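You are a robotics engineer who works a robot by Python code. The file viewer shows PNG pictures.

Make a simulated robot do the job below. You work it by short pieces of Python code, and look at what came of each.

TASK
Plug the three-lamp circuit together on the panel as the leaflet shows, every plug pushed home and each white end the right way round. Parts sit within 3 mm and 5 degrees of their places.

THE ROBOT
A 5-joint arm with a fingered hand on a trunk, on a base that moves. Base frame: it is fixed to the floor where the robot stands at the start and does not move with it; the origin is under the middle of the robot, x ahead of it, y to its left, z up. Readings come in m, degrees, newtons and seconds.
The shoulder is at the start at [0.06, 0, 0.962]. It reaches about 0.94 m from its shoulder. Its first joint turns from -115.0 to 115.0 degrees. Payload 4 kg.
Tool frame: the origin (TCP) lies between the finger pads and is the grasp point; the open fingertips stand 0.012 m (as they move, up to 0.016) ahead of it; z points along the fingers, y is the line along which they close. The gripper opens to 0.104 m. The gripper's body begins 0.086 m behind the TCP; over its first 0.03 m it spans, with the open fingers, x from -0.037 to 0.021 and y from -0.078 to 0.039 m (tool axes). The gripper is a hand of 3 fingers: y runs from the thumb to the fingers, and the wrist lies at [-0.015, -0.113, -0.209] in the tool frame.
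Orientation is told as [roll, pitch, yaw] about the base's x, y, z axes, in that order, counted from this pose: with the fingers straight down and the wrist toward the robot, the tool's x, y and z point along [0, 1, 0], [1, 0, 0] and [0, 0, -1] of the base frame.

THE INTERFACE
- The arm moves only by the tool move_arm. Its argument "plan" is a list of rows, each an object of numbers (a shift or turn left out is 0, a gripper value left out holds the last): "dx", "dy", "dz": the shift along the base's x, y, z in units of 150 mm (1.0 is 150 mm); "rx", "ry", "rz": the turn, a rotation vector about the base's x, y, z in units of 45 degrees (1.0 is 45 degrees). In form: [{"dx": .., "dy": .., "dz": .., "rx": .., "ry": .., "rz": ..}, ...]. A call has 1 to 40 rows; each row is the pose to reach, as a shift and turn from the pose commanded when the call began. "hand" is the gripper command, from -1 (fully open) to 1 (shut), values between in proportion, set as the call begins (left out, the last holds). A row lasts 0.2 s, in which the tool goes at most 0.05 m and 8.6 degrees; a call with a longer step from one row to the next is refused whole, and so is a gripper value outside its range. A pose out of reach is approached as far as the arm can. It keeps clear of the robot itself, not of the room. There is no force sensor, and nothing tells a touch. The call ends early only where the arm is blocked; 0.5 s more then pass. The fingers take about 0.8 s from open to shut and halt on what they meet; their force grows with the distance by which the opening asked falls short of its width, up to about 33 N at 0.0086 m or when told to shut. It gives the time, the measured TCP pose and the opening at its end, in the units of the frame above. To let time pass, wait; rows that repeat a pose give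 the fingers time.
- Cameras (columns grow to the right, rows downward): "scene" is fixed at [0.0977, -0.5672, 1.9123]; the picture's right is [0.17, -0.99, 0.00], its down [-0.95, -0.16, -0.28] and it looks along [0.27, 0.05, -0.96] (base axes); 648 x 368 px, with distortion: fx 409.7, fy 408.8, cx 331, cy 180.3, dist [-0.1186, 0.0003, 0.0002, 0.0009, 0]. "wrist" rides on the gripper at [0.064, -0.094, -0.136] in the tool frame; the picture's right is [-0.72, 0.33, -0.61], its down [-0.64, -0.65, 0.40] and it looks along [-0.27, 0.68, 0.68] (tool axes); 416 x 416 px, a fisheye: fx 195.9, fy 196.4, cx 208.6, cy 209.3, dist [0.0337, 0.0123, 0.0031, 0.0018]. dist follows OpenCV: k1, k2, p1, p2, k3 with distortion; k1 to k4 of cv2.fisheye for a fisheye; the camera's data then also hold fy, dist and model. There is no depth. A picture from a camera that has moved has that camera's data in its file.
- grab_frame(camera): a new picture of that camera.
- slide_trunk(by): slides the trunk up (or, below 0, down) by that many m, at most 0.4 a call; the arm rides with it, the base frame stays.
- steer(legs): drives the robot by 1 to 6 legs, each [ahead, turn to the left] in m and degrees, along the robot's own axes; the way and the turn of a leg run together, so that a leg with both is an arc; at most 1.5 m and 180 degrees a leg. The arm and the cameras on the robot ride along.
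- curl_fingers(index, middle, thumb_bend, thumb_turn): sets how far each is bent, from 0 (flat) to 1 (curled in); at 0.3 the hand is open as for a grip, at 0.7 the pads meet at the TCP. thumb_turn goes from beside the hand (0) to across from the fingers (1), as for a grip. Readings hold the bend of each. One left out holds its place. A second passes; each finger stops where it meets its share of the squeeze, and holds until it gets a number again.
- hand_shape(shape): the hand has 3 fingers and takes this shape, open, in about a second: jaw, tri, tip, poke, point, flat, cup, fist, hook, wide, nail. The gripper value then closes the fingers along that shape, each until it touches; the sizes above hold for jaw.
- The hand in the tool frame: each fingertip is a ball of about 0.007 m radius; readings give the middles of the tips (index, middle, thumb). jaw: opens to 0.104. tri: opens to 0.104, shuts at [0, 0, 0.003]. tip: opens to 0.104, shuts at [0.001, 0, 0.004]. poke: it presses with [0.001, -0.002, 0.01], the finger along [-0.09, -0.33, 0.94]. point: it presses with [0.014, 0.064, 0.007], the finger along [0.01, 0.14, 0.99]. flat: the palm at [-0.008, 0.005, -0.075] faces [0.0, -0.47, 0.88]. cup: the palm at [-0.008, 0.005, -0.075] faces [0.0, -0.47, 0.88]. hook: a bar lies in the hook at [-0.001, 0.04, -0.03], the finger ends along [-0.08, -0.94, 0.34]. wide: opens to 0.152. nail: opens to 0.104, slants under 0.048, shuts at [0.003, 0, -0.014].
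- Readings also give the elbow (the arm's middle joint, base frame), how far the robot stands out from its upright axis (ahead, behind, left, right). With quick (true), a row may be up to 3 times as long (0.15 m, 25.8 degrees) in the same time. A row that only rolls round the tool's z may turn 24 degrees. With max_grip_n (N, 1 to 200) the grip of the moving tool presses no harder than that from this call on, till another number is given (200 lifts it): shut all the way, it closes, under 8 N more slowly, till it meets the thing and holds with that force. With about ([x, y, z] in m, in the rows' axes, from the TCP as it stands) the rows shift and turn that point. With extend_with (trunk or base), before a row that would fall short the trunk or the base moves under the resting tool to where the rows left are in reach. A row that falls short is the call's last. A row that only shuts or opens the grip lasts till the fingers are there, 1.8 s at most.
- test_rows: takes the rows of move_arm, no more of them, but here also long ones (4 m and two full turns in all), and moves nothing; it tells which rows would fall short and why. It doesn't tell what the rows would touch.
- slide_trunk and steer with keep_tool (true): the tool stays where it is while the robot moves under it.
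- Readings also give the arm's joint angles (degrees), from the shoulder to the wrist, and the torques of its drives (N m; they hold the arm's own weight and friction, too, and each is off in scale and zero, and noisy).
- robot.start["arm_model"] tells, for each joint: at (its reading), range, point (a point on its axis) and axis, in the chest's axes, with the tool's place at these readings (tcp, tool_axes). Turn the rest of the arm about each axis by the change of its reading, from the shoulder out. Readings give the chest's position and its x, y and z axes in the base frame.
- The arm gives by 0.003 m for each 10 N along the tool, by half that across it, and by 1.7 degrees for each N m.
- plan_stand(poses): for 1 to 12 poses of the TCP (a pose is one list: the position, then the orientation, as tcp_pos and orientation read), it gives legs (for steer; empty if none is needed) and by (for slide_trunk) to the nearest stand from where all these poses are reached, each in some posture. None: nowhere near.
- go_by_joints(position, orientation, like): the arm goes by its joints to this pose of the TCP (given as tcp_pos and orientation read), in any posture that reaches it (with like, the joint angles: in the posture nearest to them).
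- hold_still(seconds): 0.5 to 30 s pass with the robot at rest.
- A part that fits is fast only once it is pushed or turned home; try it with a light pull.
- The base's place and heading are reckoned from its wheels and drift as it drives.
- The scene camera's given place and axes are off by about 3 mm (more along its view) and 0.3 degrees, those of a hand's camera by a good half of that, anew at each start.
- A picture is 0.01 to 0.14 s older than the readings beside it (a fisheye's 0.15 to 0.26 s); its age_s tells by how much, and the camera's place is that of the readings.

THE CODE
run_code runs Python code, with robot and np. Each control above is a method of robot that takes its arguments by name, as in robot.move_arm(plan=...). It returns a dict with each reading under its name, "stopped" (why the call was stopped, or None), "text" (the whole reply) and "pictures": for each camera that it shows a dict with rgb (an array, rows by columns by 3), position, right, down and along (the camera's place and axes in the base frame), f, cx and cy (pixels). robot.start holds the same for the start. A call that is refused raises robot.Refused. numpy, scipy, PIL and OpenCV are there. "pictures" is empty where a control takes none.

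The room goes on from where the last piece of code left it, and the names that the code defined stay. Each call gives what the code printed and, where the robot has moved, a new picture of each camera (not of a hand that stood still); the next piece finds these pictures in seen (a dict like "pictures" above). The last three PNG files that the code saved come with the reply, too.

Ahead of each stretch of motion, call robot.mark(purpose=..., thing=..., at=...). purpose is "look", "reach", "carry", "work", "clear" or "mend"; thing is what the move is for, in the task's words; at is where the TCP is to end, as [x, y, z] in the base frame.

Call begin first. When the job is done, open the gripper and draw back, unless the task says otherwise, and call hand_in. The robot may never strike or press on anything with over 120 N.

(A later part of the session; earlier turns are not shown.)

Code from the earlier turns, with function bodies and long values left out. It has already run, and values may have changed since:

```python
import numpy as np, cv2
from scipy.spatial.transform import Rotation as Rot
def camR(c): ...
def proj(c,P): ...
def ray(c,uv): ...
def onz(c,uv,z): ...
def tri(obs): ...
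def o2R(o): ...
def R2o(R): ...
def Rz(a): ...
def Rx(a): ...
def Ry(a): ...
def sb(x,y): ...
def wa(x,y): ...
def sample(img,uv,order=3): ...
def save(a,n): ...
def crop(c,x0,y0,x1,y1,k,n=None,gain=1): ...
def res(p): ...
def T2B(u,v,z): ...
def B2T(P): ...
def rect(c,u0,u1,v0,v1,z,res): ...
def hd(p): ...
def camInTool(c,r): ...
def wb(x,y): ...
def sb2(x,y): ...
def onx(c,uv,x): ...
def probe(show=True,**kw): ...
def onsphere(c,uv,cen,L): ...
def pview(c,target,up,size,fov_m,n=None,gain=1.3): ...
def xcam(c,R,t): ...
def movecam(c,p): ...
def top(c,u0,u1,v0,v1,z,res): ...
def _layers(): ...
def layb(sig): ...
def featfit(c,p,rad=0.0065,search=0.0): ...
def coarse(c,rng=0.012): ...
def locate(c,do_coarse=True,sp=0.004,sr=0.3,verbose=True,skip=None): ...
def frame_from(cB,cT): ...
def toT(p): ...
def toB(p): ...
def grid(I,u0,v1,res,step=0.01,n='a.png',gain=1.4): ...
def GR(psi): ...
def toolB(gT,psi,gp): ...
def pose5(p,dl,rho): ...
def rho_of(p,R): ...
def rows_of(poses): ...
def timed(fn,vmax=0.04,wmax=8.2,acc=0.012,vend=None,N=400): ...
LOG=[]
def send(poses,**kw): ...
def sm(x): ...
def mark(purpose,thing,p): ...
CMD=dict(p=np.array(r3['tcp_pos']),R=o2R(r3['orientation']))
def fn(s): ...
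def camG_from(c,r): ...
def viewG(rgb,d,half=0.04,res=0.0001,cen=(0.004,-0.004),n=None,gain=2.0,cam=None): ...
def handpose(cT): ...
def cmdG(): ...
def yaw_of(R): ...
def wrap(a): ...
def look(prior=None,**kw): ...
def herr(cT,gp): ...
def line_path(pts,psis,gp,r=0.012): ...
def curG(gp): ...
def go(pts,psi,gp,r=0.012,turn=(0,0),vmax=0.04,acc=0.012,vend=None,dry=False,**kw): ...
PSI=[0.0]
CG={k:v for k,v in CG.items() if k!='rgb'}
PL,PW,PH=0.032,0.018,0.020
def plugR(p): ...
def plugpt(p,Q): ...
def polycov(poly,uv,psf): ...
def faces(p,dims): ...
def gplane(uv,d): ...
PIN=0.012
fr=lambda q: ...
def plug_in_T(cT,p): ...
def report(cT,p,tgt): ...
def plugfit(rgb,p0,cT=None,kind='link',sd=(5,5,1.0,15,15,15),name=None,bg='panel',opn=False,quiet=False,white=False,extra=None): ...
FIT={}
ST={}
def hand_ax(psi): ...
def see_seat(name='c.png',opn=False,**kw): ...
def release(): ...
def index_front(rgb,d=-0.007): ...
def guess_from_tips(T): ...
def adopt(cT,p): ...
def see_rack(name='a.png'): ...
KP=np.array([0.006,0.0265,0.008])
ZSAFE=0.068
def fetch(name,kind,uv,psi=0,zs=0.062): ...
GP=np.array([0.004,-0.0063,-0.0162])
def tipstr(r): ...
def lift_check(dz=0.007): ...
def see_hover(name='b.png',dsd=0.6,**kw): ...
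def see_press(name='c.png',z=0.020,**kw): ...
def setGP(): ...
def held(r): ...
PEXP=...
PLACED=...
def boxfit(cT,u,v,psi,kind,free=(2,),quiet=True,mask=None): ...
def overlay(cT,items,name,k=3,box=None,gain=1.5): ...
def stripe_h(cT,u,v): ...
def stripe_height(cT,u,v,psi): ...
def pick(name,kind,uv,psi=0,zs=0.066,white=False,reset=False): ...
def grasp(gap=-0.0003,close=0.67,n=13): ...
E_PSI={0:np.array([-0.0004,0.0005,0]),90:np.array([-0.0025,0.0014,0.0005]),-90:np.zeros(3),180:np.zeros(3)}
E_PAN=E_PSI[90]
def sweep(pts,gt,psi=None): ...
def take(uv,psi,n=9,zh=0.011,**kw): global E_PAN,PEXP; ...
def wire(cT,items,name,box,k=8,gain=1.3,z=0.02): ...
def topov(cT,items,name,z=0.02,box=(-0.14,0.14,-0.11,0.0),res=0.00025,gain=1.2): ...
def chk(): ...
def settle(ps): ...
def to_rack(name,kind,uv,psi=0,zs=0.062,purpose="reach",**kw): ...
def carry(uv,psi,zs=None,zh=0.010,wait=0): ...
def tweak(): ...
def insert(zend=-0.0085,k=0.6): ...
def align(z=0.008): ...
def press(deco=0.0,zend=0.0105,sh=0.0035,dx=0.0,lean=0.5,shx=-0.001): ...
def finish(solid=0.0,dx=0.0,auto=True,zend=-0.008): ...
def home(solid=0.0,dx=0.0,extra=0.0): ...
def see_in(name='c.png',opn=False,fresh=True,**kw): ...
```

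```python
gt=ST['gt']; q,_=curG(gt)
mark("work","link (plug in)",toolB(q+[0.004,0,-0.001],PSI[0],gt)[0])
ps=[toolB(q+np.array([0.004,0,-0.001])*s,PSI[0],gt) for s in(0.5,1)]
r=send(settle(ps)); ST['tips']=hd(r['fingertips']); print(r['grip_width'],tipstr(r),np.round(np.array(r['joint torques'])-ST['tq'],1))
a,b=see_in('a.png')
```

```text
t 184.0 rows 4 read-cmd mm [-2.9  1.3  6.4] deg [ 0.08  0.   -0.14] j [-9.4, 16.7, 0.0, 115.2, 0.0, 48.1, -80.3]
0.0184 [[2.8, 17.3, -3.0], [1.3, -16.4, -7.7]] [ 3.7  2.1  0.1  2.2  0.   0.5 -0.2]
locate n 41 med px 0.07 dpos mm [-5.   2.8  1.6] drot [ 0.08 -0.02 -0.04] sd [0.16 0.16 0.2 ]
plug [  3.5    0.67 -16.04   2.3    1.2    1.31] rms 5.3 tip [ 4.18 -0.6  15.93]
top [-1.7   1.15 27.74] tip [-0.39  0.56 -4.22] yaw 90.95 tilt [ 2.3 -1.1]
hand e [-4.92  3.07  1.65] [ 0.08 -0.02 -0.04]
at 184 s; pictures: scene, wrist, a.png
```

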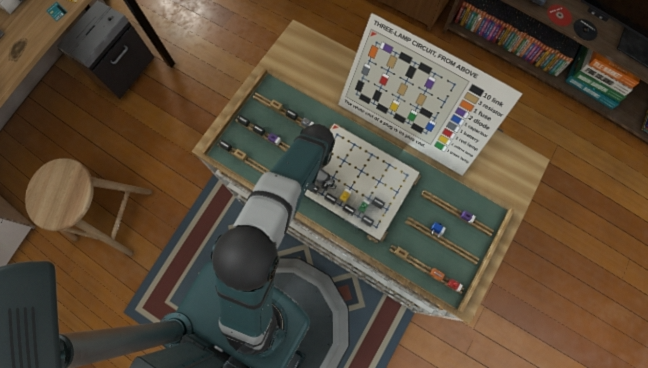

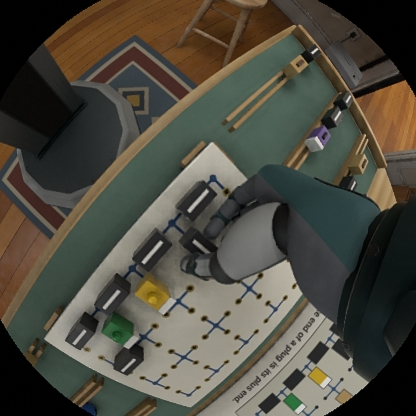

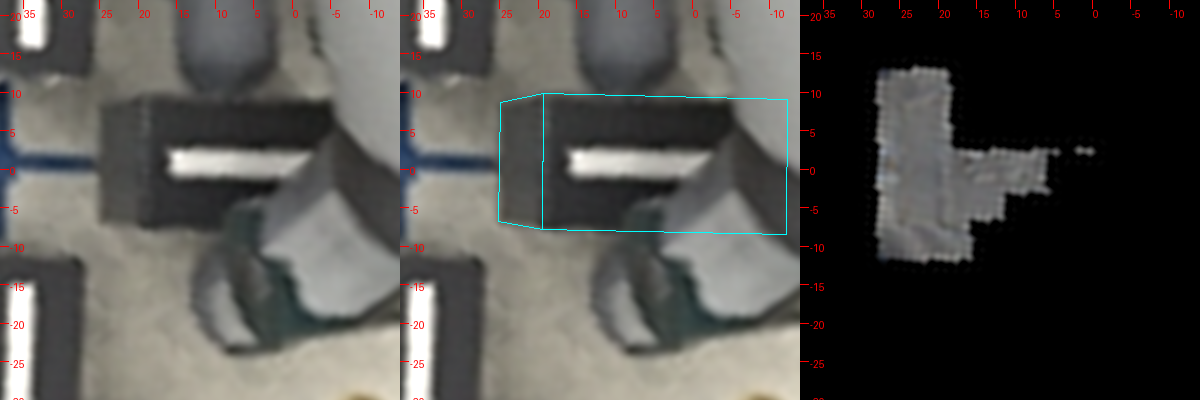

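```python
home()
```

```text
open 0.0364 [[3.0, 17.5, -4.3], [1.9, -32.4, -19.4]]
t 187.8 rows 11 read-cmd mm [-2.   1.  10.1] deg [ 0.4 -0.1  0.2] j [-6.0, 15.3, 0.0, 114.8, 0.0, 49.6, -81.6]
press [[4.2, 15.9, -10.3], [1.3, -30.7, -18.9]] dtq [ 2.2  8.1  0.1  5.4  0.   0.  -0.2]
locate n 35 med px 0.07 dpos mm [-3.8  0.8  1. ] drot [0.41 0.03 0.13] sd [0.22 0.19 0.21]
plug [ 6.45 23.57  5.1   0.08  0.47  0.13] rms 5.3 tip [ 6.71 23.52 37.1 ]
top [-0.03  0.62 18.87] tip [ -0.     0.58 -13.13] yaw 89.99 tilt [ 0.  -0.1]
hand e [-4.   3.   5.5] [0.41 0.03 0.13] KP [-5.4  1.1 16. ] top z by parallax 21.5
at 188 s; pictures: scene, wrist, c.png
```

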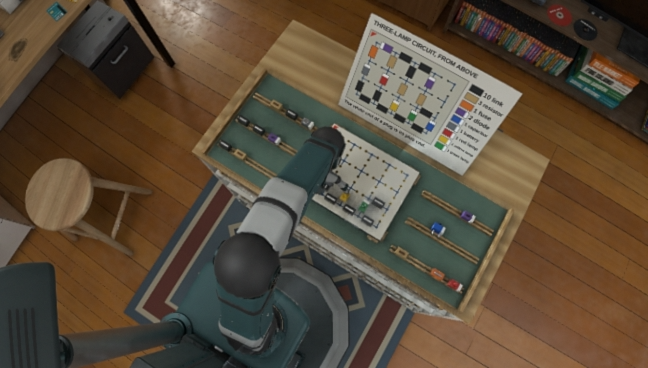

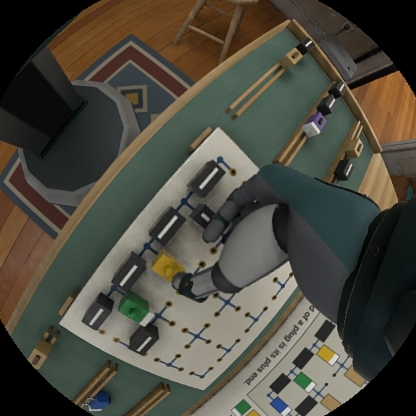

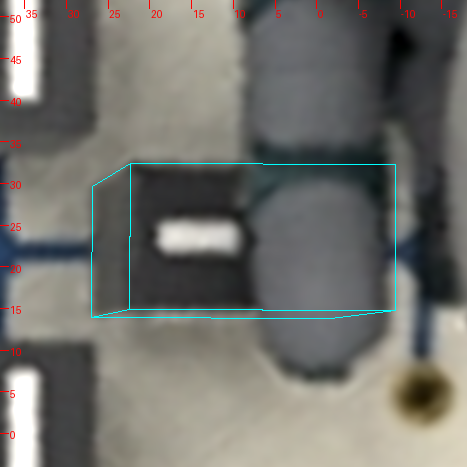

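```python
PLACED.append(('link',-57,-57,90))
ST.update(name='yellow lamp',kind='lamp',tgt=np.array([0,-0.057,0.]),psi1=90,top=np.array([0,0,0.025]),solid=0.0075,e=np.array([-0.003,0.0025,0]))
_mark=mark
def mark(purpose,thing,p): _mark('mend' if ST.get('mend') else purpose,thing,p)
ST['mend']=True
r=press(deco=0.0075,zend=0.0105+0.0075-0.003,dx=0.001,sh=0.007)
ST['mend']=False
a=see_press()
```

```text
t 191.1 rows 14 read-cmd mm [-1.   3.2  8.1] deg [ 0.4 -0.  -0.1] j [1.7, 14.4, 0.0, 115.5, 0.0, 49.8, -89.1]
press [[5.0, 14.4, -12.0], [1.6, -29.0, -18.8]] dtq [ 0.8  7.4  0.2  6.2  0.   1.  -0. ]
locate n 25 med px 0.08 dpos mm [-3.1  2.3 -0.3] drot [ 0.42 -0.02 -0.09] sd [0.29 0.21 0.19]
plug [ 9.22 24.09  8.08  2.53 -4.23  0.34] rms 5.2 tip [ 6.86 22.67 39.96]
top [-1.12 -1.12 19.  ] tip [  0.31   1.46 -12.86] yaw 89.57 tilt [2.6 4.6]
hand e [-2.9  4.6  4.1] [ 0.42 -0.02 -0.09] KP [-5.9  2.1 19.1] top z by parallax 19.8
at 191 s; pictures: scene, wrist, c.png
```

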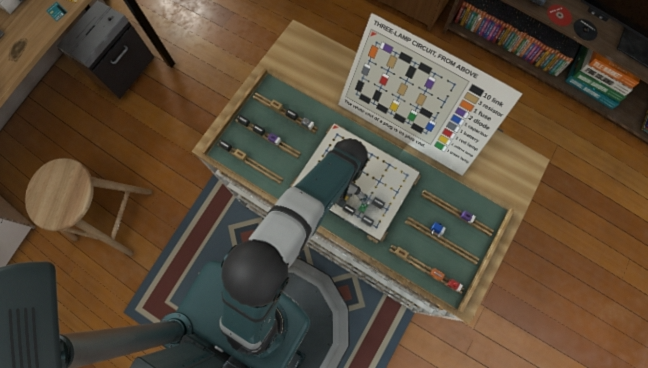

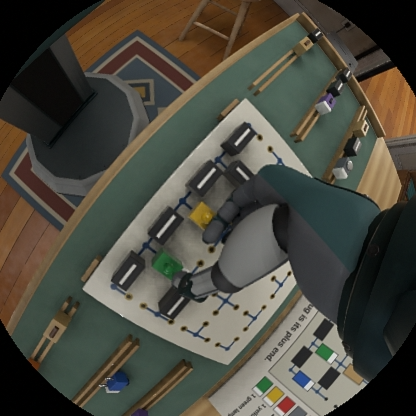

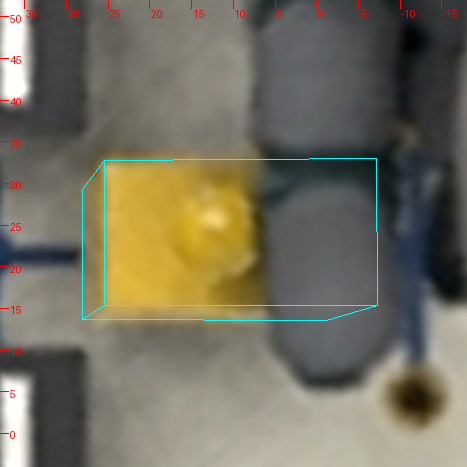

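```python
def to_rack(name,kind,uv,psi=0,zs=0.062,purpose="reach",ease=True,**kw):
    ST.clear(); ST.update(name=name,kind=kind,src=np.array([uv[0]*1e-3,uv[1]*1e-3,0.008]),psi0=psi)
    p,_=curG(GP)
    t=ST['src']+hand_ax(psi)[1]*0.0025
    hov=t+[0,0,0.030]
    mark(purpose,name,toolB(t,psi,GP)[0])
    ps=go([[p[0],p[1],max(zs,p[2]+0.022)],[t[0],t[1],zs],hov],psi,GP,r=[0.012,0.015],turn=(0.015,0.008),dry=True)
    r=send(settle(ps) if ease else ps,**kw); PSI[0]=psi
    ST['tips0']=hd(r['fingertips']); print('tips',r['grip_width'],np.round(ST['tips0'][[0,2]]*1e3,1).tolist())
    return r
def pick(name,kind,uv,psi=0,zs=0.066,white=False,reset=True):
    if reset:
        r=to_rack(name,kind,uv,psi,zs=zs,ease=False,hand=0.97,max_grip_n=8)
        r=robot.curl_fingers(thumb_bend=0.49,thumb_turn=0.99); ST['tips0']=hd(r['fingertips']); print('open',r['grip_width'],tipstr(r))
    else: r=to_rack(name,kind,uv,psi,zs=zs)
    ST['white']=white
    p=see_rack()
    ok=FIT['rms']<9 and np.linalg.norm((ST['src']-ST['srcC'])[:2])<0.005
    i=ST['tips0'][0]*1e3; okf=9<i[1]<14.5 and -12.5<i[2]<-6.0 and r['grip_width']>0.0215
    print('rack ok',ok,'fingers ok',okf)
    return ok and okf
def side(name='b.png',box=(-0.14,0.14,-0.11,0.11),res=0.0003):
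    R,t=cmdG(); c=xcam(dict(CG,rgb=ST['Wr']['rgb']),R.T,-R.T@t); cT=locate(c,do_coarse=False,sp=0.002,sr=0.2)
    topov(cT if cT is not None else c,PLACED,name,box=box,res=res); return cT if cT is not None else c
ok=pick('link','link',(-313,-20))
cs=side(box=(-0.14,0.14,-0.11,0.0),res=0.00025)
```

```text
t 194.8 rows 16 read-cmd mm [ 0.5 -0.6  5.1] deg [0.2  0.08 0.24] j [-28.8, 35.4, 0.0, 83.2, 0.0, 61.2, 31.2]
tips 0.0002 [[4.4, 11.0, -9.4], [3.1, 3.1, -16.3]]
open 0.0114 [[5.3, 9.1, -15.1], [6.5, -19.2, -16.0]]
plug [ 4.17 -7.78 15.24 -0.06  0.01 -0.01] rms 5.3 tip [ 4.18 -7.75 47.24]
plug minus expected [ 0.17 -0.84  0.24 -0.06  0.01 -0.01]
e by plug [0.17 0.84 0.24]
rack ok True fingers ok False
locate n 18 med px 0.08 dpos mm [0.7 0.5 0.3] drot [0.1  0.04 0.19] sd [0.51 0.63 0.77]
at 196 s; pictures: scene, wrist, a.png, b.png
```

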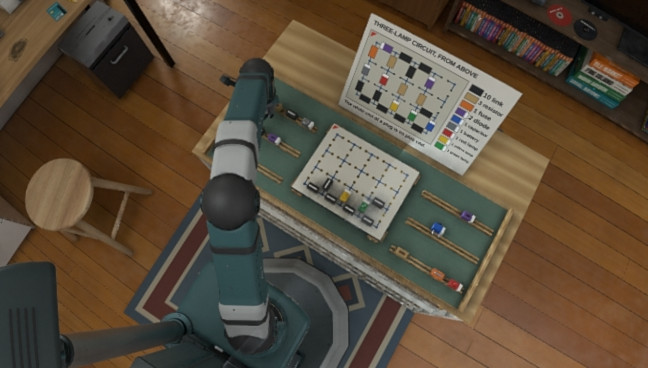

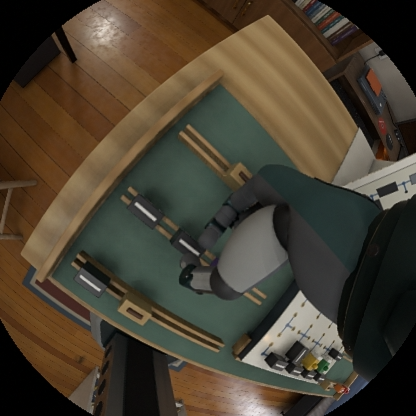

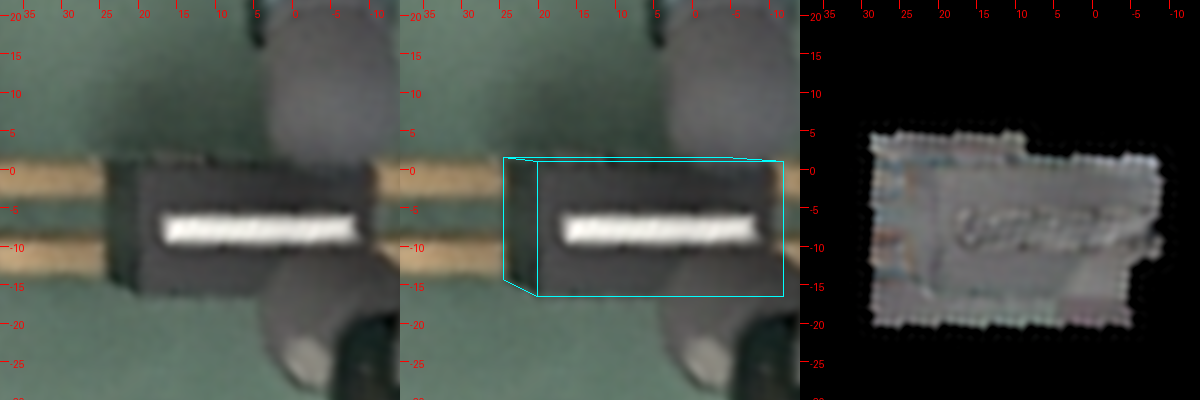

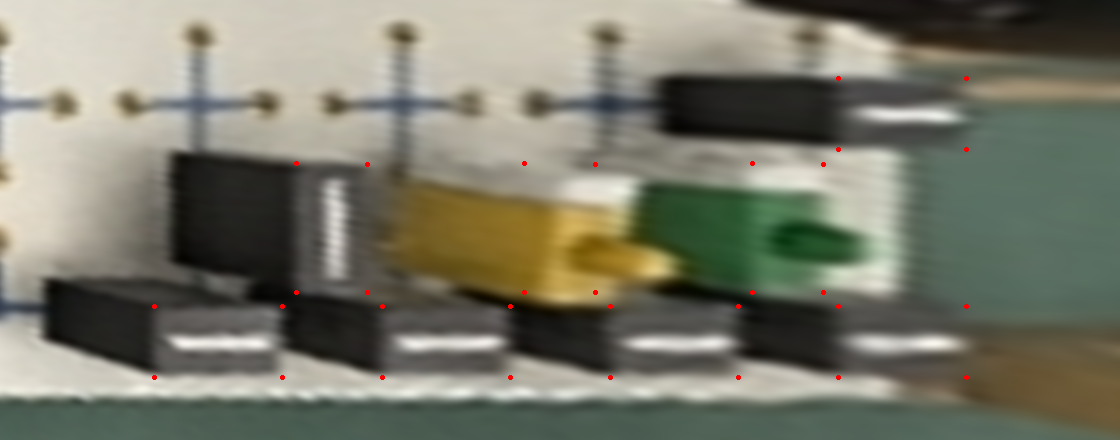

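```python
r=robot.curl_fingers(thumb_bend=0.48); ST['tips0']=hd(r['fingertips']); print('open',r['grip_width'],tipstr(r),r['bend'])
p=see_rack()
```

```text
open 0.0216 [[5.3, 9.1, -15.1], [6.6, -26.4, -18.9]] [0.79, 1.0, 0.45, 1.0]
plug [ 4.17 -7.81 15.24 -0.09  0.03  0.18] rms 5.1 tip [ 4.19 -7.76 47.24]
plug minus expected [ 0.17 -0.87  0.24 -0.09  0.03  0.18]
e by plug [0.17 0.87 0.24]
at 197 s; pictures: scene, wrist, a.png
```

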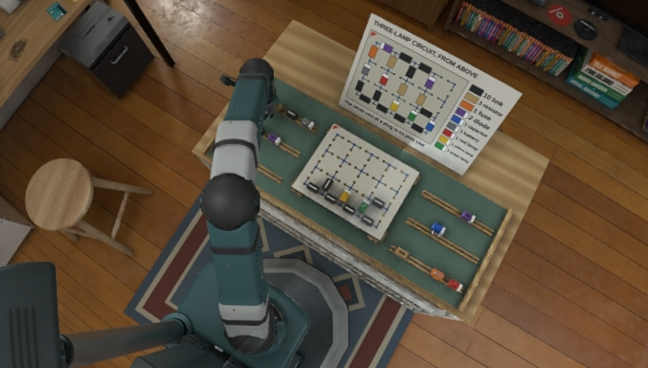

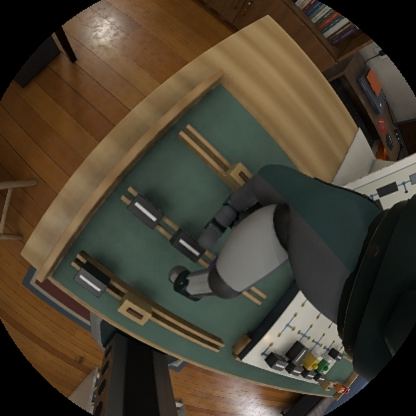

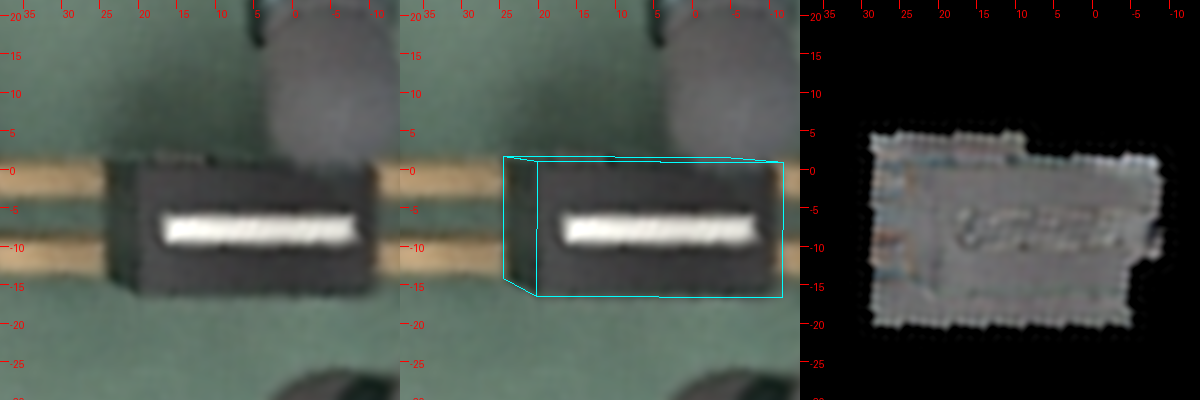

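```python
def setGP():
    i=ST['tips0'][0]; GP[1]=i[1]-0.0177; GP[2]=min(-0.015,max(-0.0168,i[2]-0.0072),i[2]-0.0042)
def grasp(gap=-0.0003,close=0.66,n=9):
    setGP(); t=ST['srcC']-[0,0,0.0003]; X,Hh=hand_ax(ST['psi0'])
    s=np.clip((ST['tips0'][0][1]-ST['tips0'][2][1]-0.0345)/0.005,0.1,1)
    ps=go([t+Hh*0.002*s+[0,0,0.014],t+Hh*0.0015*s+[0,0,0.003],t+Hh*gap],PSI[0],GP,r=[0.008,0.002],vend=lambda rem,m:0.003+0.7*rem,dry=True)
    if ST['tips0'][2][1]>-0.027:
        a=(CMD['p'],CMD['R']); ps=[(a[0]+(ps[0][0]-a[0])*0.3,a[1])]+ps
    r=send(ps,max_grip_n=n); print('down',r['grip_width'],tipstr(r)); ST['tips0']=hd(r['fingertips'])
    r=robot.curl_fingers(thumb_bend=close); print('grip',r['grip_width'],tipstr(r),r['bend'])
    if r['grip_width']>0.020:
        r=robot.hold_still(seconds=0.5); print('grip+',r['grip_width'],tipstr(r),r['bend'])
    return r
def take(uv,psi,n=9,zh=0.010,close=0.66,**kw):
    global PEXP,E_PAN
    E_PAN=E_PSI[psi]
    r=grasp(n=n,close=close); r=lift_check()
    if not held(r): return False
    return bring(uv,psi,zh=zh,**kw)
def bring(uv,psi,zh=0.010,**kw):
    global PEXP,E_PAN
    E_PAN=E_PSI[psi]
    ST['dexp']=ST['pl'][2]+0.5; PEXP=np.array([ST['pl'][0]+0.3,ST['pl'][1]+1.0,ST['dexp'],ST['pl'][3]+3,-1.5,0.5])
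    r=carry(uv,psi,zh=zh,**kw); p=see_hover()
    ok=FIT['rms']<9 and abs(p[3])<15 and abs(p[5])<12 and r['grip_width']>0.014 and ST['ch']['nf']>=10
    print('hover ok',ok); return ok
def lift_check(dz=0.007):
    p,_=curG(GP); X,Hh=hand_ax(ST['psi0'])
    mark("carry",ST['name'],toolB(p+[0,0,0.05],PSI[0],GP)[0])
    ps=[toolB(p-Hh*0.001*k+[0,0,dz*k],PSI[0],GP) for k in(0.4,0.9,1)]
    r=send(ps); print('lift',r['grip_width'],tipstr(r),r['bend'])
    Wg=robot.grab_frame(camera='wrist')['pictures']['wrist']; g0=guess_from_tips(hd(r['fingertips'])); g0[2]=GP[2]*1e3+1.5; g0[3]=0.5*g0[3]
    ST['pl']=plugfit(Wg['rgb'],g0,kind=ST['kind'],bg='rail',sd=(5,5,1.5,8,2,8),white=ST.get('white',False),name='c.png',wide=2.25)
    return r
E_PSI[90]=np.array([-0.0012,0.0024,0.0])
ok=take((-114,-57),90,n=9,close=0.655)
```

```text
t 198.5 rows 6 read-cmd mm [0.4 0.3 3.3] deg [-0.    0.08  0.14] j [-28.8, 38.2, 0.0, 84.8, 0.0, 56.9, 31.1]
down 0.0257 [[5.3, 9.1, -15.1], [5.7, -31.9, -20.9]]
grip 0.0181 [[4.1, 8.7, -13.0], [5.6, -22.9, -12.2]] [0.78, 1.0, 0.4, 1.0]
t 200.7 rows 3 read-cmd mm [-0.8  0.4  4.8] deg [0.2 0.  0.3] j [-28.8, 37.6, 0.0, 84.5, 0.0, 57.7, 31.1]
lift 0.0186 [[5.5, 9.6, -12.8], [2.8, -23.8, -12.2]] [0.78, 1.0, 0.39, 1.0]
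plug [  4.4   -7.17 -15.56  -0.64  -0.04  -1.59] rms 6.3 tip [ 4.38 -6.81 16.43]
index pushed 2.4 mm held False
at 201 s; pictures: scene, wrist, c.png
```

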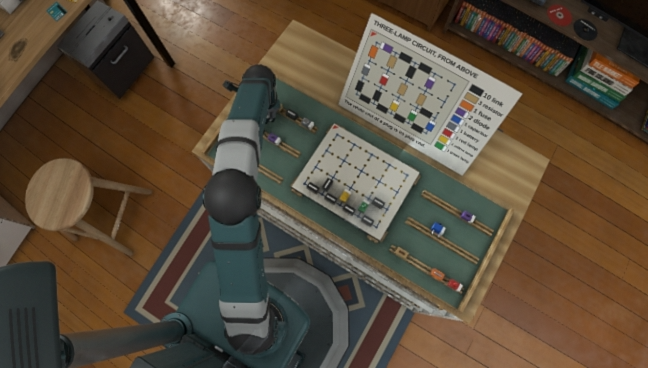

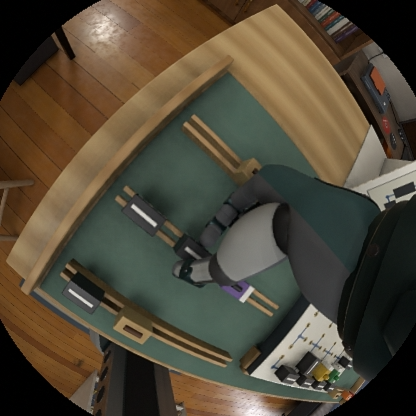

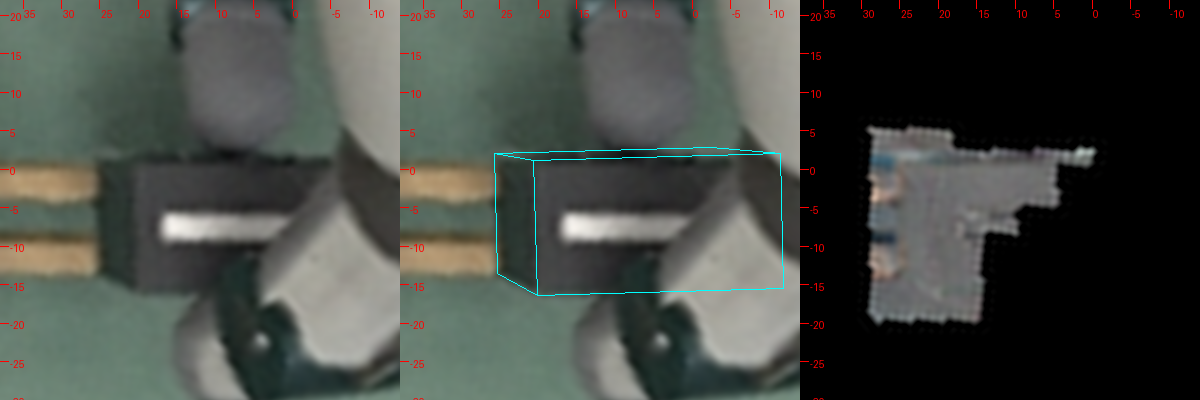

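```python
Wg=robot.grab_frame(camera='wrist')['pictures']['wrist']
p=plugfit(Wg['rgb'],ST['pl'],kind='link',bg='rail',sd=(5,5,10,8,2,8),wide=2.25)
R,t=cmdG(); print('if left behind',np.round(R.T@(ST['srcC']-t)*1e3,2),'GP',GP*1e3)
viewG(Wg['rgb'],-0.0125,half=0.05,res=0.00012,cen=(0.03,-0.006),n='a.png',gain=1.6)
```

```text
plug [  3.14  -7.42 -11.29  -0.55   0.74  -2.45] rms 6.1 tip [ 3.56 -7.12 20.71]
if left behind [  4.    -7.31 -12.56] GP [  4.      -8.6058 -19.2594]
at 201 s; pictures: a.png
```

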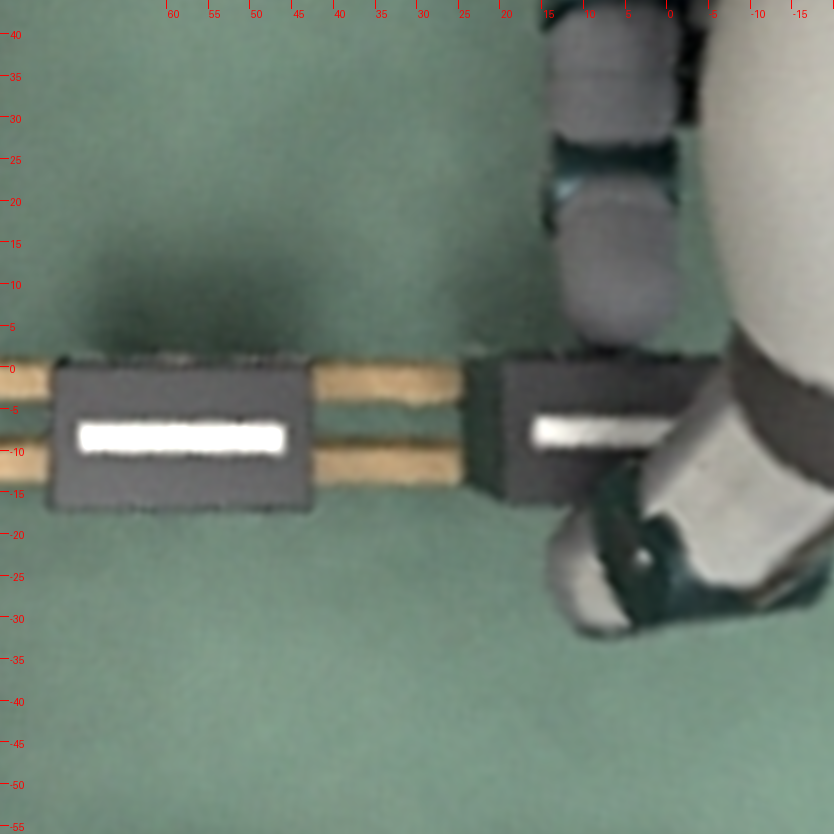

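```python
X,Hh=hand_ax(0); t=ST['srcC']-[0,0,0.0003]+Hh*0.0003+[0,0,0.001]
mark("mend","link",toolB(t,PSI[0],GP)[0])
p0,_=curG(GP); ps=[toolB(p0+(t-p0)*s,PSI[0],GP) for s in(0.5,1)]
r=send(ps,max_grip_n=12); print('down',r['grip_width'],tipstr(r))
r=robot.curl_fingers(thumb_bend=0.645); print('grip',r['grip_width'],tipstr(r),r['bend'])
```

```text
t 201.5 rows 2 read-cmd mm [0.4 0.6 5.6] deg [0.2  0.16 0.38] j [-28.8, 38.2, 0.0, 84.4, 0.0, 57.2, 31.1]
down 0.0192 [[5.6, 8.3, -14.9], [3.8, -25.4, -12.1]]
grip 0.0205 [[4.9, 8.5, -13.4], [0.8, -25.7, -14.1]] [0.78, 1.0, 0.43, 1.0]
at 202 s; pictures: scene, wrist
```

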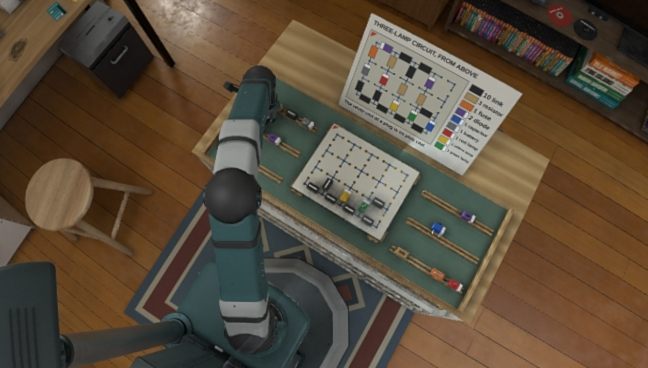

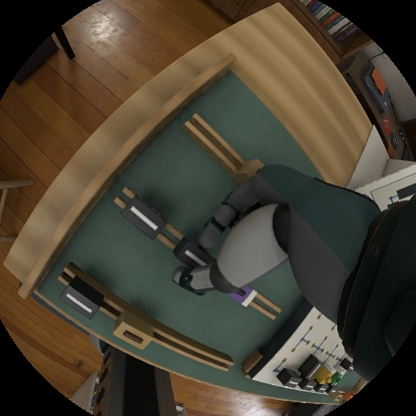

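```python
p0,_=curG(GP); t=p0+[0,0,0.0025]
r=send([toolB(t,PSI[0],GP)]); print('up',r['grip_width'],tipstr(r))
r=robot.curl_fingers(thumb_bend=0.66); print('grip',r['grip_width'],tipstr(r),r['bend'])
Wg=robot.grab_frame(camera='wrist')['pictures']['wrist']
viewG(Wg['rgb'],-0.0155,half=0.03,res=0.00008,cen=(0.008,-0.006),n='a.png',gain=1.6)
```

```text
t 203.0 rows 1 read-cmd mm [-0.4  0.1  3.4] deg [0.2  0.08 0.14] j [-28.8, 38.2, 0.0, 84.4, 0.0, 57.3, 31.1]
up 0.0206 [[4.9, 8.5, -13.4], [0.5, -25.6, -15.0]]
grip 0.0179 [[5.6, 8.9, -11.7], [1.1, -23.6, -10.8]] [0.78, 1.0, 0.39, 1.0]
at 204 s; pictures: scene, wrist, a.png
```

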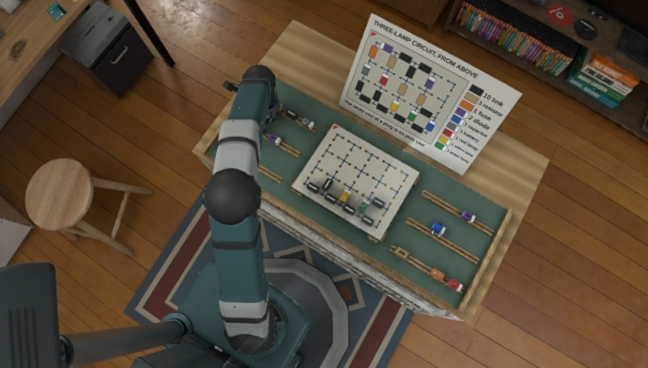

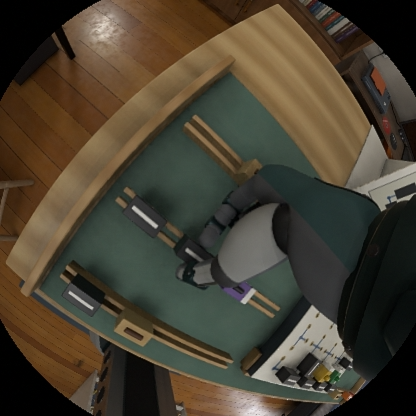

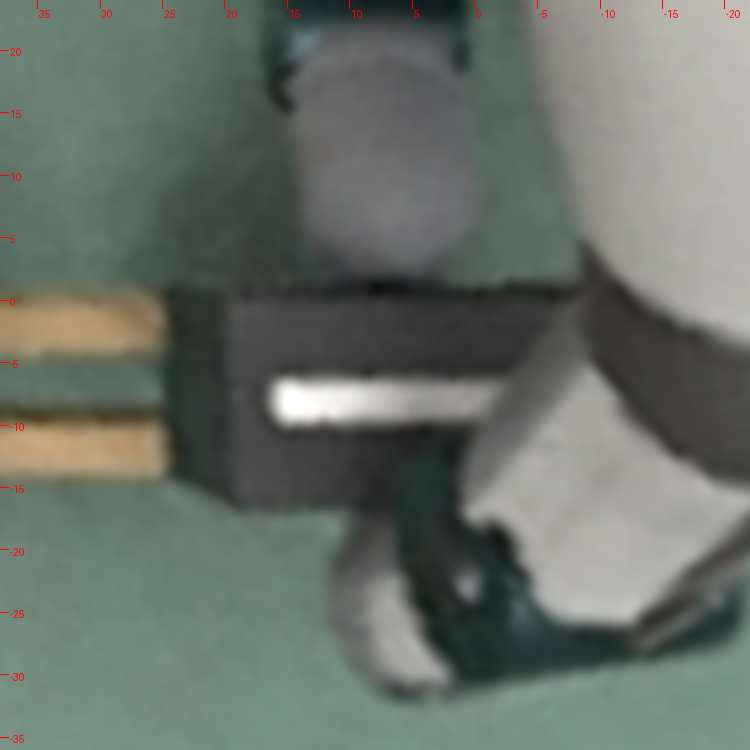

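```python
r=robot.curl_fingers(thumb_bend=0.70); print('grip',r['grip_width'],tipstr(r),r['bend'],r['joint torques'])
Wg=robot.grab_frame(camera='wrist')['pictures']['wrist']
viewG(Wg['rgb'],-0.0155,half=0.03,res=0.00008,cen=(0.008,-0.006),n='a.png',gain=1.6)
```

```text
grip 0.02 [[5.5, 8.5, -12.8], [1.3, -25.2, -16.0]] [0.78, 1.0, 0.44, 1.0] [0.08, -20.64, -0.44, -6.23, -0.02, -0.07, 0.03]
at 205 s; pictures: scene, wrist, a.png
```

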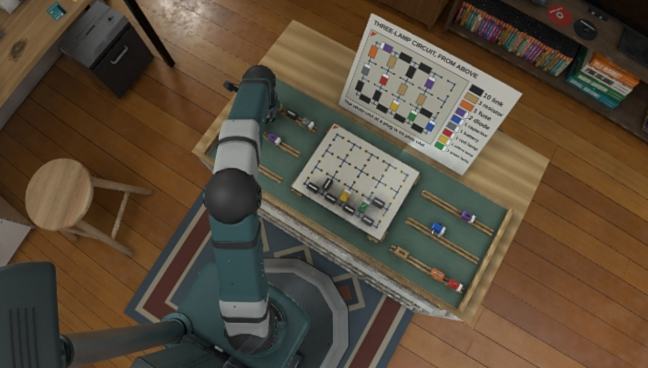

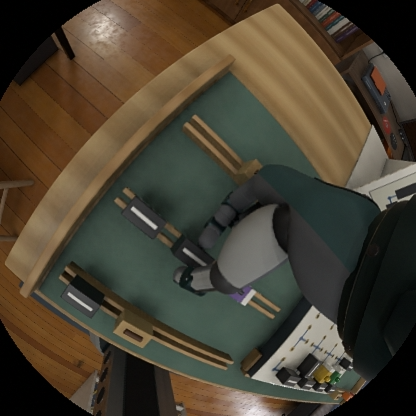

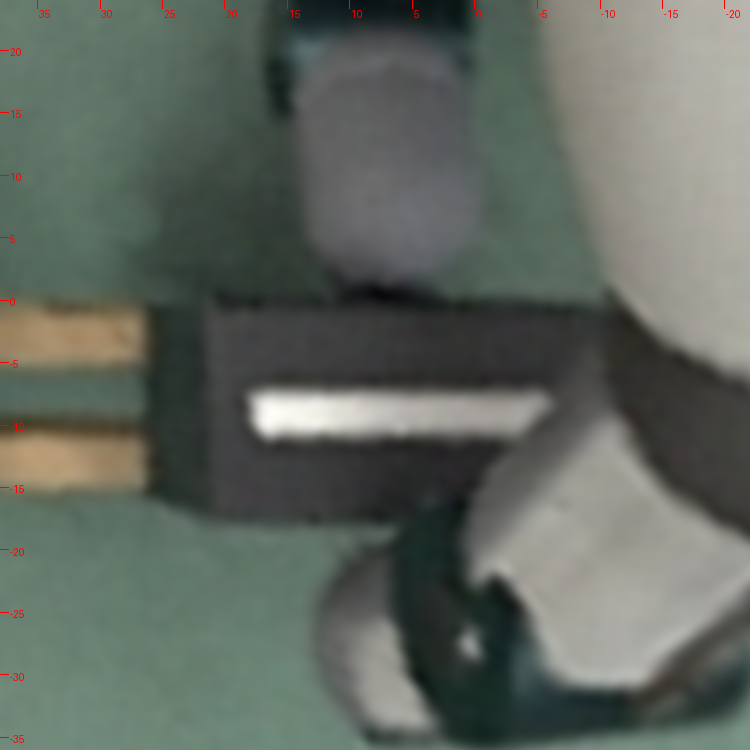

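```python
print(r['clock'])
r=robot.hold_still(seconds=0.6); print(r['clock'],'grip',r['grip_width'],tipstr(r),r['bend'],r['joint torques'])
Wg=robot.grab_frame(camera='wrist')['pictures']['wrist']
viewG(Wg['rgb'],-0.0155,half=0.03,res=0.00008,cen=(0.008,-0.006),n='a.png',gain=1.6)
```

```text
205.0
205.7 grip 0.0202 [[5.5, 8.5, -12.8], [-0.3, -26.2, -15.6]] [0.78, 1.0, 0.44, 1.0] [0.12, -20.21, -0.09, -6.19, 0.01, -0.1, 0.05]
at 206 s; pictures: scene, wrist, a.png
```

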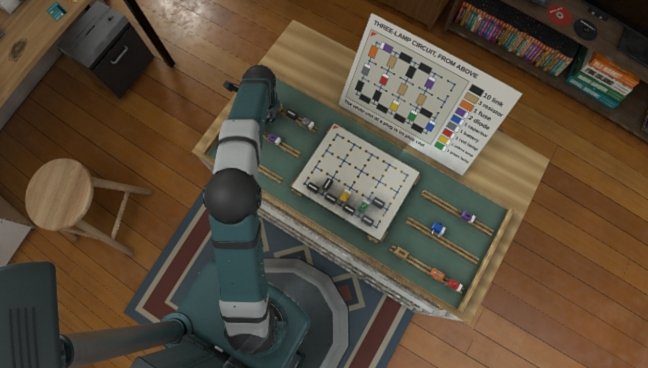

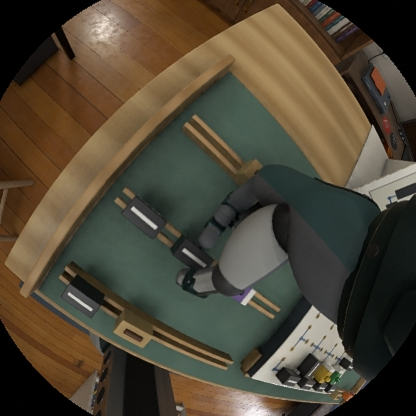

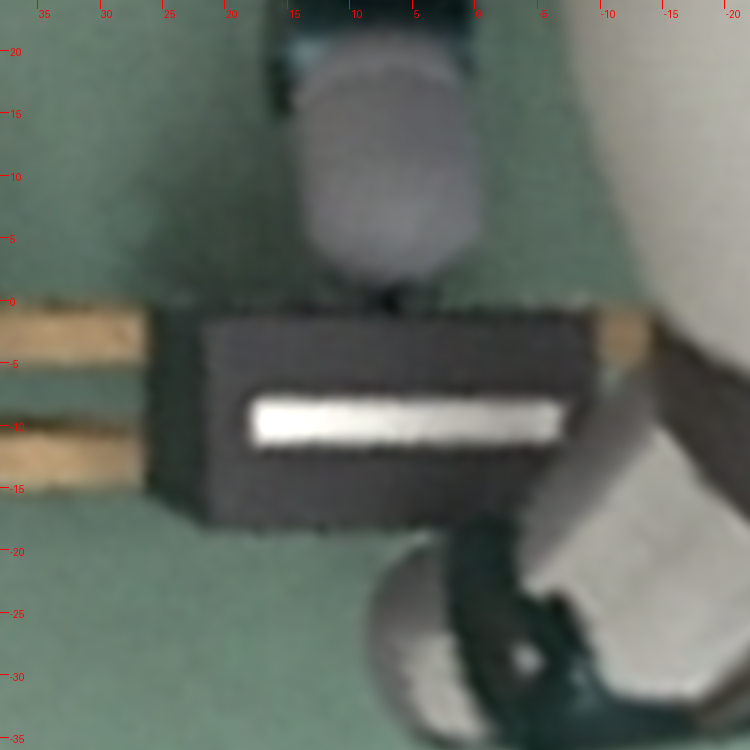

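```python
print(r['text']); print(np.round(hd(r['fingertips'])*1e3,1))
for i in (1,19,26,38,42,49,54,55,62,66,70): 
    if i<len(LOG): print(i,np.round(hd(LOG[i][2]['fingertips'])*1e3,1).tolist(),LOG[i][2]['bend'])
crop(Wg,160,150,340,330,5,'a.png',1.8)
```

```text
clock: 205.7
tcp_pos: [0.5292, -0.2885, 0.815]
orientation: [0.1, 36.8, -22.1]
grip_width: 0.0202
shape: fingers
bend: [0.78, 1.0, 0.44, 1.0]
fingertips: [[0.0055, -0.0009, -0.0154], [-0.0087, -0.0029, -0.0591], [-0.0003, -0.0303, 0.0033]]
joint angles: [-28.8, 38.1, 0.0, 84.3, 0.0, 57.4, 31.1]
joint torques: [0.12, -20.21, -0.09, -6.19, 0.01, -0.1, 0.05]
elbow: [0.2399, -0.3646, 1.2061]
trunk travel left (down, up): [-0.475, 0.515]
robot x, y, heading: [-0.0527, -0.3818, -19.6]
stands out: [0.605, 0.286, 0.369, 0.326]
chest position: [-0.0528, -0.3818, 0.9661]
chest axes: [[0.9406, -0.3395, 0.0], [0.3395, 0.9406, -0.0002], [0.0001, 0.0001, 1.0]]
[[  5.5   8.5 -12.8]
 [ -8.7  33.3 -48.9]
 [ -0.3 -26.2 -15.6]]
1 [[4.3, 11.4, -9.5], [-9.2, 24.4, -40.2], [10.1, -32.4, -21.2]] [0.76, 0.93, 0.39, 0.98]
19 [[3.8, 12.6, -7.3], [-9.4, 25.4, -40.3], [2.4, -21.1, -10.7]] [0.76, 0.93, 0.55, 1.0]
26 [[3.8, 10.8, -9.0], [-9.4, 25.4, -40.3], [-0.3, -24.4, -15.9]] [0.76, 0.93, 0.43, 1.0]
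38 [[4.4, 11.2, -9.4], [-9.4, 28.4, -44.7], [5.6, -21.5, -11.5]] [0.77, 0.97, 0.44, 1.0]
42 [[3.1, 13.6, -6.0], [-9.4, 28.4, -44.7], [1.5, -19.0, -8.2]] [0.75, 0.97, 0.67, 1.0]
49 [[2.6, 15.3, -4.6], [-9.4, 28.4, -44.7], [1.8, -16.9, -7.5]] [0.74, 0.97, 0.65, 1.0]
54 [[4.0, 11.1, -8.2], [-8.7, 25.4, -39.3], [1.5, -28.5, -18.3]] [0.76, 0.93, 0.43, 1.0]
55 [[2.9, 14.2, -2.3], [-8.7, 25.4, -39.3], [-1.1, -15.9, -6.8]] [0.74, 0.93, 0.67, 1.0]
62 [[2.8, 12.9, -4.3], [-8.7, 25.4, -39.3], [2.1, -16.5, -8.0]] [0.75, 0.93, 0.66, 1.0]
66 [[5.6, 11.1, -13.8], [-8.7, 25.4, -39.3], [2.1, -29.9, -18.6]] [0.78, 0.93, 0.37, 1.0]
70 [[3.2, 16.2, 0.3], [-8.7, 25.4, -39.3], [1.0, -15.4, -6.5]] [0.73, 0.93, 0.67, 1.0]
at 206 s; pictures: a.png
```

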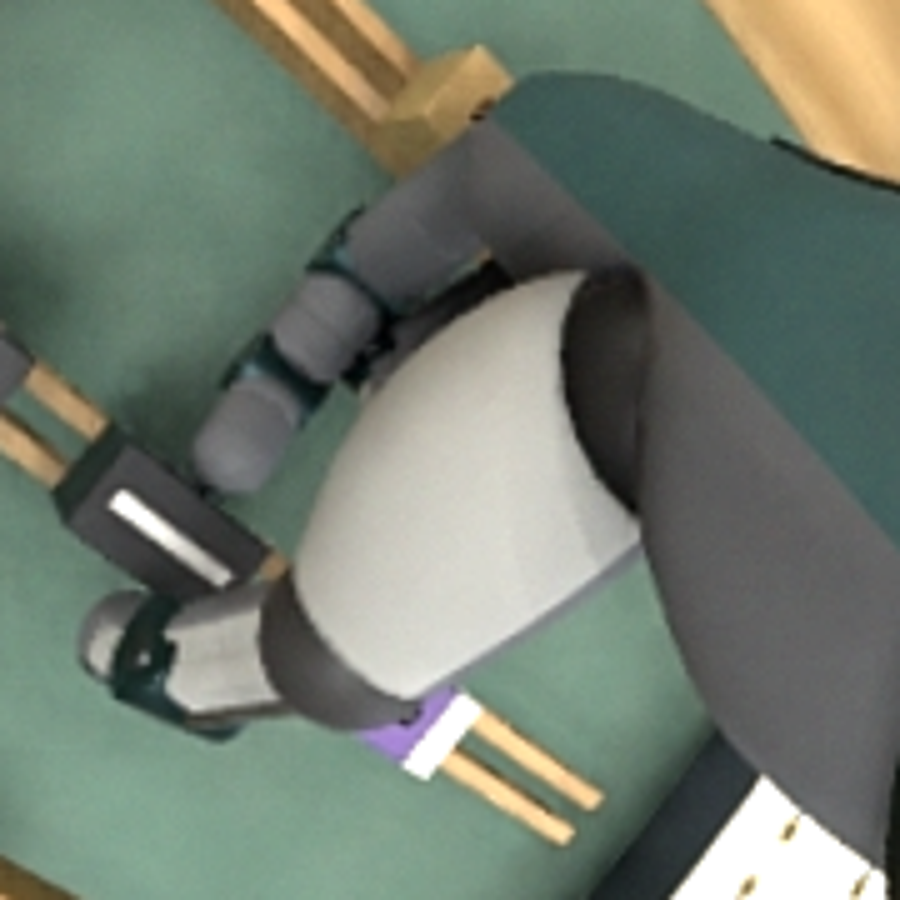

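```python
p0,_=curG(GP)
r=send([toolB(p0+[0,0.0003,-0.0008],PSI[0],GP)],max_grip_n=22); print(r['grip_width'],tipstr(r),r['bend'])
r=robot.curl_fingers(thumb_bend=0.635); print('grip',r['grip_width'],tipstr(r),r['bend'],r['joint torques'])
Wg=robot.grab_frame(camera='wrist')['pictures']['wrist']
viewG(Wg['rgb'],-0.0155,half=0.03,res=0.00008,cen=(0.008,-0.006),n='a.png',gain=1.6)
```

```text
t 206.0 rows 1 read-cmd mm [-0.2  0.7  3.8] deg [0.2  0.08 0.24] j [-28.8, 38.1, 0.0, 84.3, 0.0, 57.4, 31.1]
0.0202 [[5.5, 8.5, -12.8], [-0.3, -26.2, -15.6]] [0.78, 1.0, 0.44, 1.0]
grip 0.0172 [[5.0, 9.4, -11.5], [1.3, -22.4, -10.6]] [0.78, 1.0, 0.41, 1.0] [1.74, -17.17, -0.21, -5.48, -0.02, -0.9, 0.05]
at 207 s; pictures: scene, wrist, a.png
```

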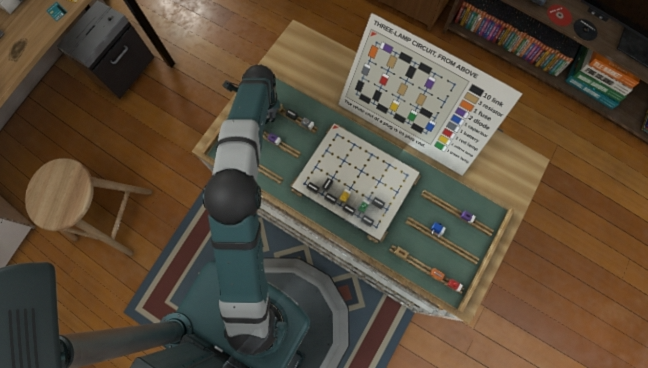

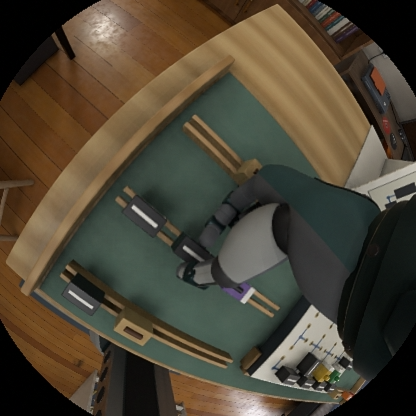

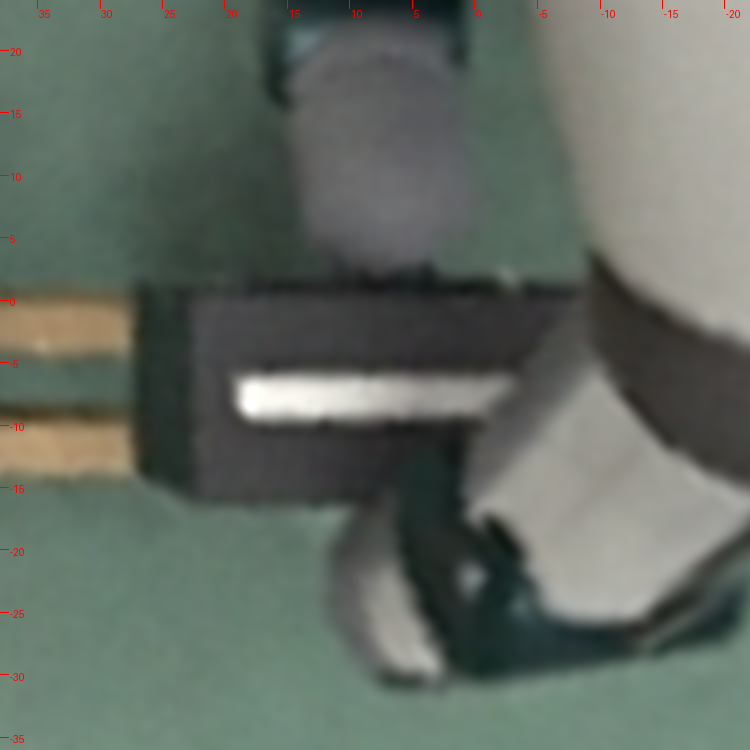

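```python
GP[2]=-0.0172
r=lift_check(); print(r['joint torques']); held(r)
Wg=robot.grab_frame(camera='wrist')['pictures']['wrist']
p=plugfit(Wg['rgb'],ST['pl'],kind='link',bg='rail',sd=(5,5,10,8,2,8),wide=2.25)
```

```text
t 208.1 rows 3 read-cmd mm [ 0.8 -0.1  5.4] deg [0.2  0.08 0.24] j [-28.8, 37.4, 0.0, 84.4, 0.0, 58.1, 31.1]
lift 0.0172 [[5.1, 11.5, -8.6], [4.7, -20.4, -9.3]] [0.76, 1.0, 0.64, 0.99]
plug [  7.35  -5.74 -13.6    4.21  -1.22   1.47] rms 6.7 tip [ 6.7 -8.1 18.3]
[0.06, -20.55, -0.42, -5.94, -0.02, -0.33, 0.05]
index pushed 6.9 mm held True
plug [  6.66  -5.93 -11.13   4.54  -0.89   1.43] rms 6.7 tip [ 6.2  -8.47 20.76]
at 208 s; pictures: scene, wrist, c.png
```

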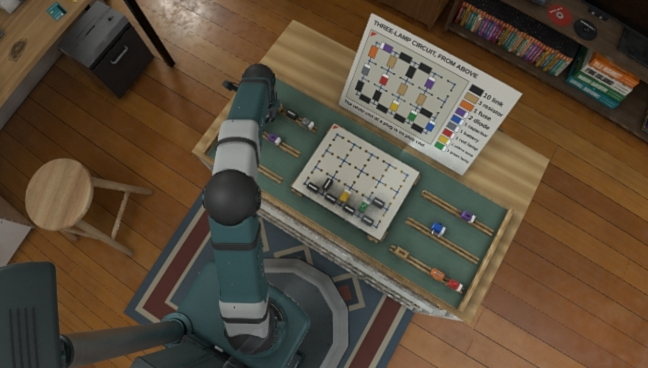

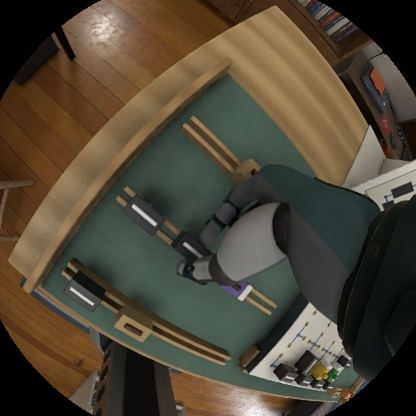

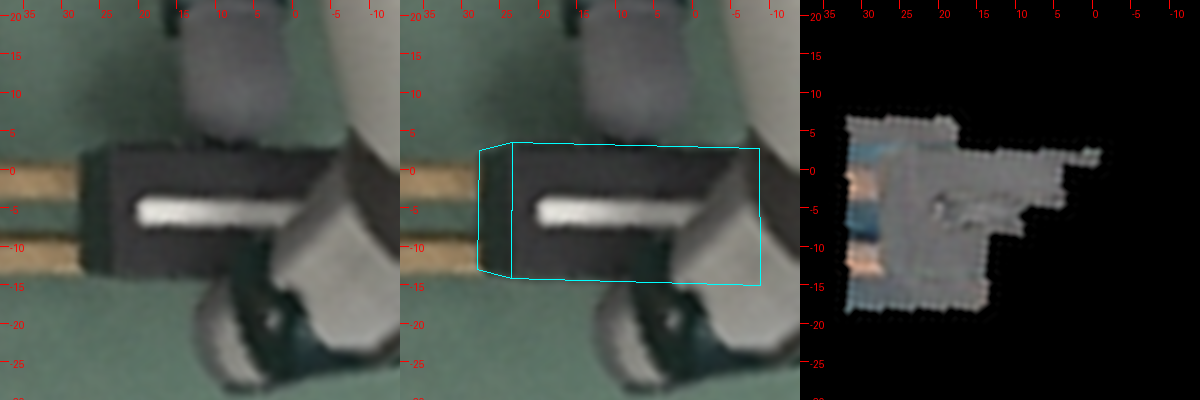

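```python
ok=bring((-114,-57),90)
```

```text
t 212.1 rows 18 read-cmd mm [0.5 2.3 4.2] deg [0.08 0.1  0.06] j [-17.6, 18.1, 0.0, 109.8, 0.0, 52.0, -70.4]
carry 0.0163 [[5.1, 11.5, -8.6], [2.5, -20.4, -9.3]] [0.29, -14.17, -0.27, -5.87, -0.05, 0.04, 0.04]
locate n 49 med px 0.07 dpos mm [-2.4  2.7  0.1] drot [0.09 0.04 0.02] sd [0.16 0.21 0.23]
guess [  6.5  -4.6 -13.1   1.3  -1.    1. ]
plug [  8.75  -6.02 -12.19   4.79  -1.07  -2.73] rms 3.6 tip [ 8.09 -8.68 19.7 ]
top [-4.09 -1.42 41.  ] tip [-1.46 -0.68  9.12] yaw 93.25 tilt [4.7 1.3]
e [-2.59  2.98  0.18] dyaw -3.25
hover ok True
at 212 s; pictures: scene, wrist, b.png
```

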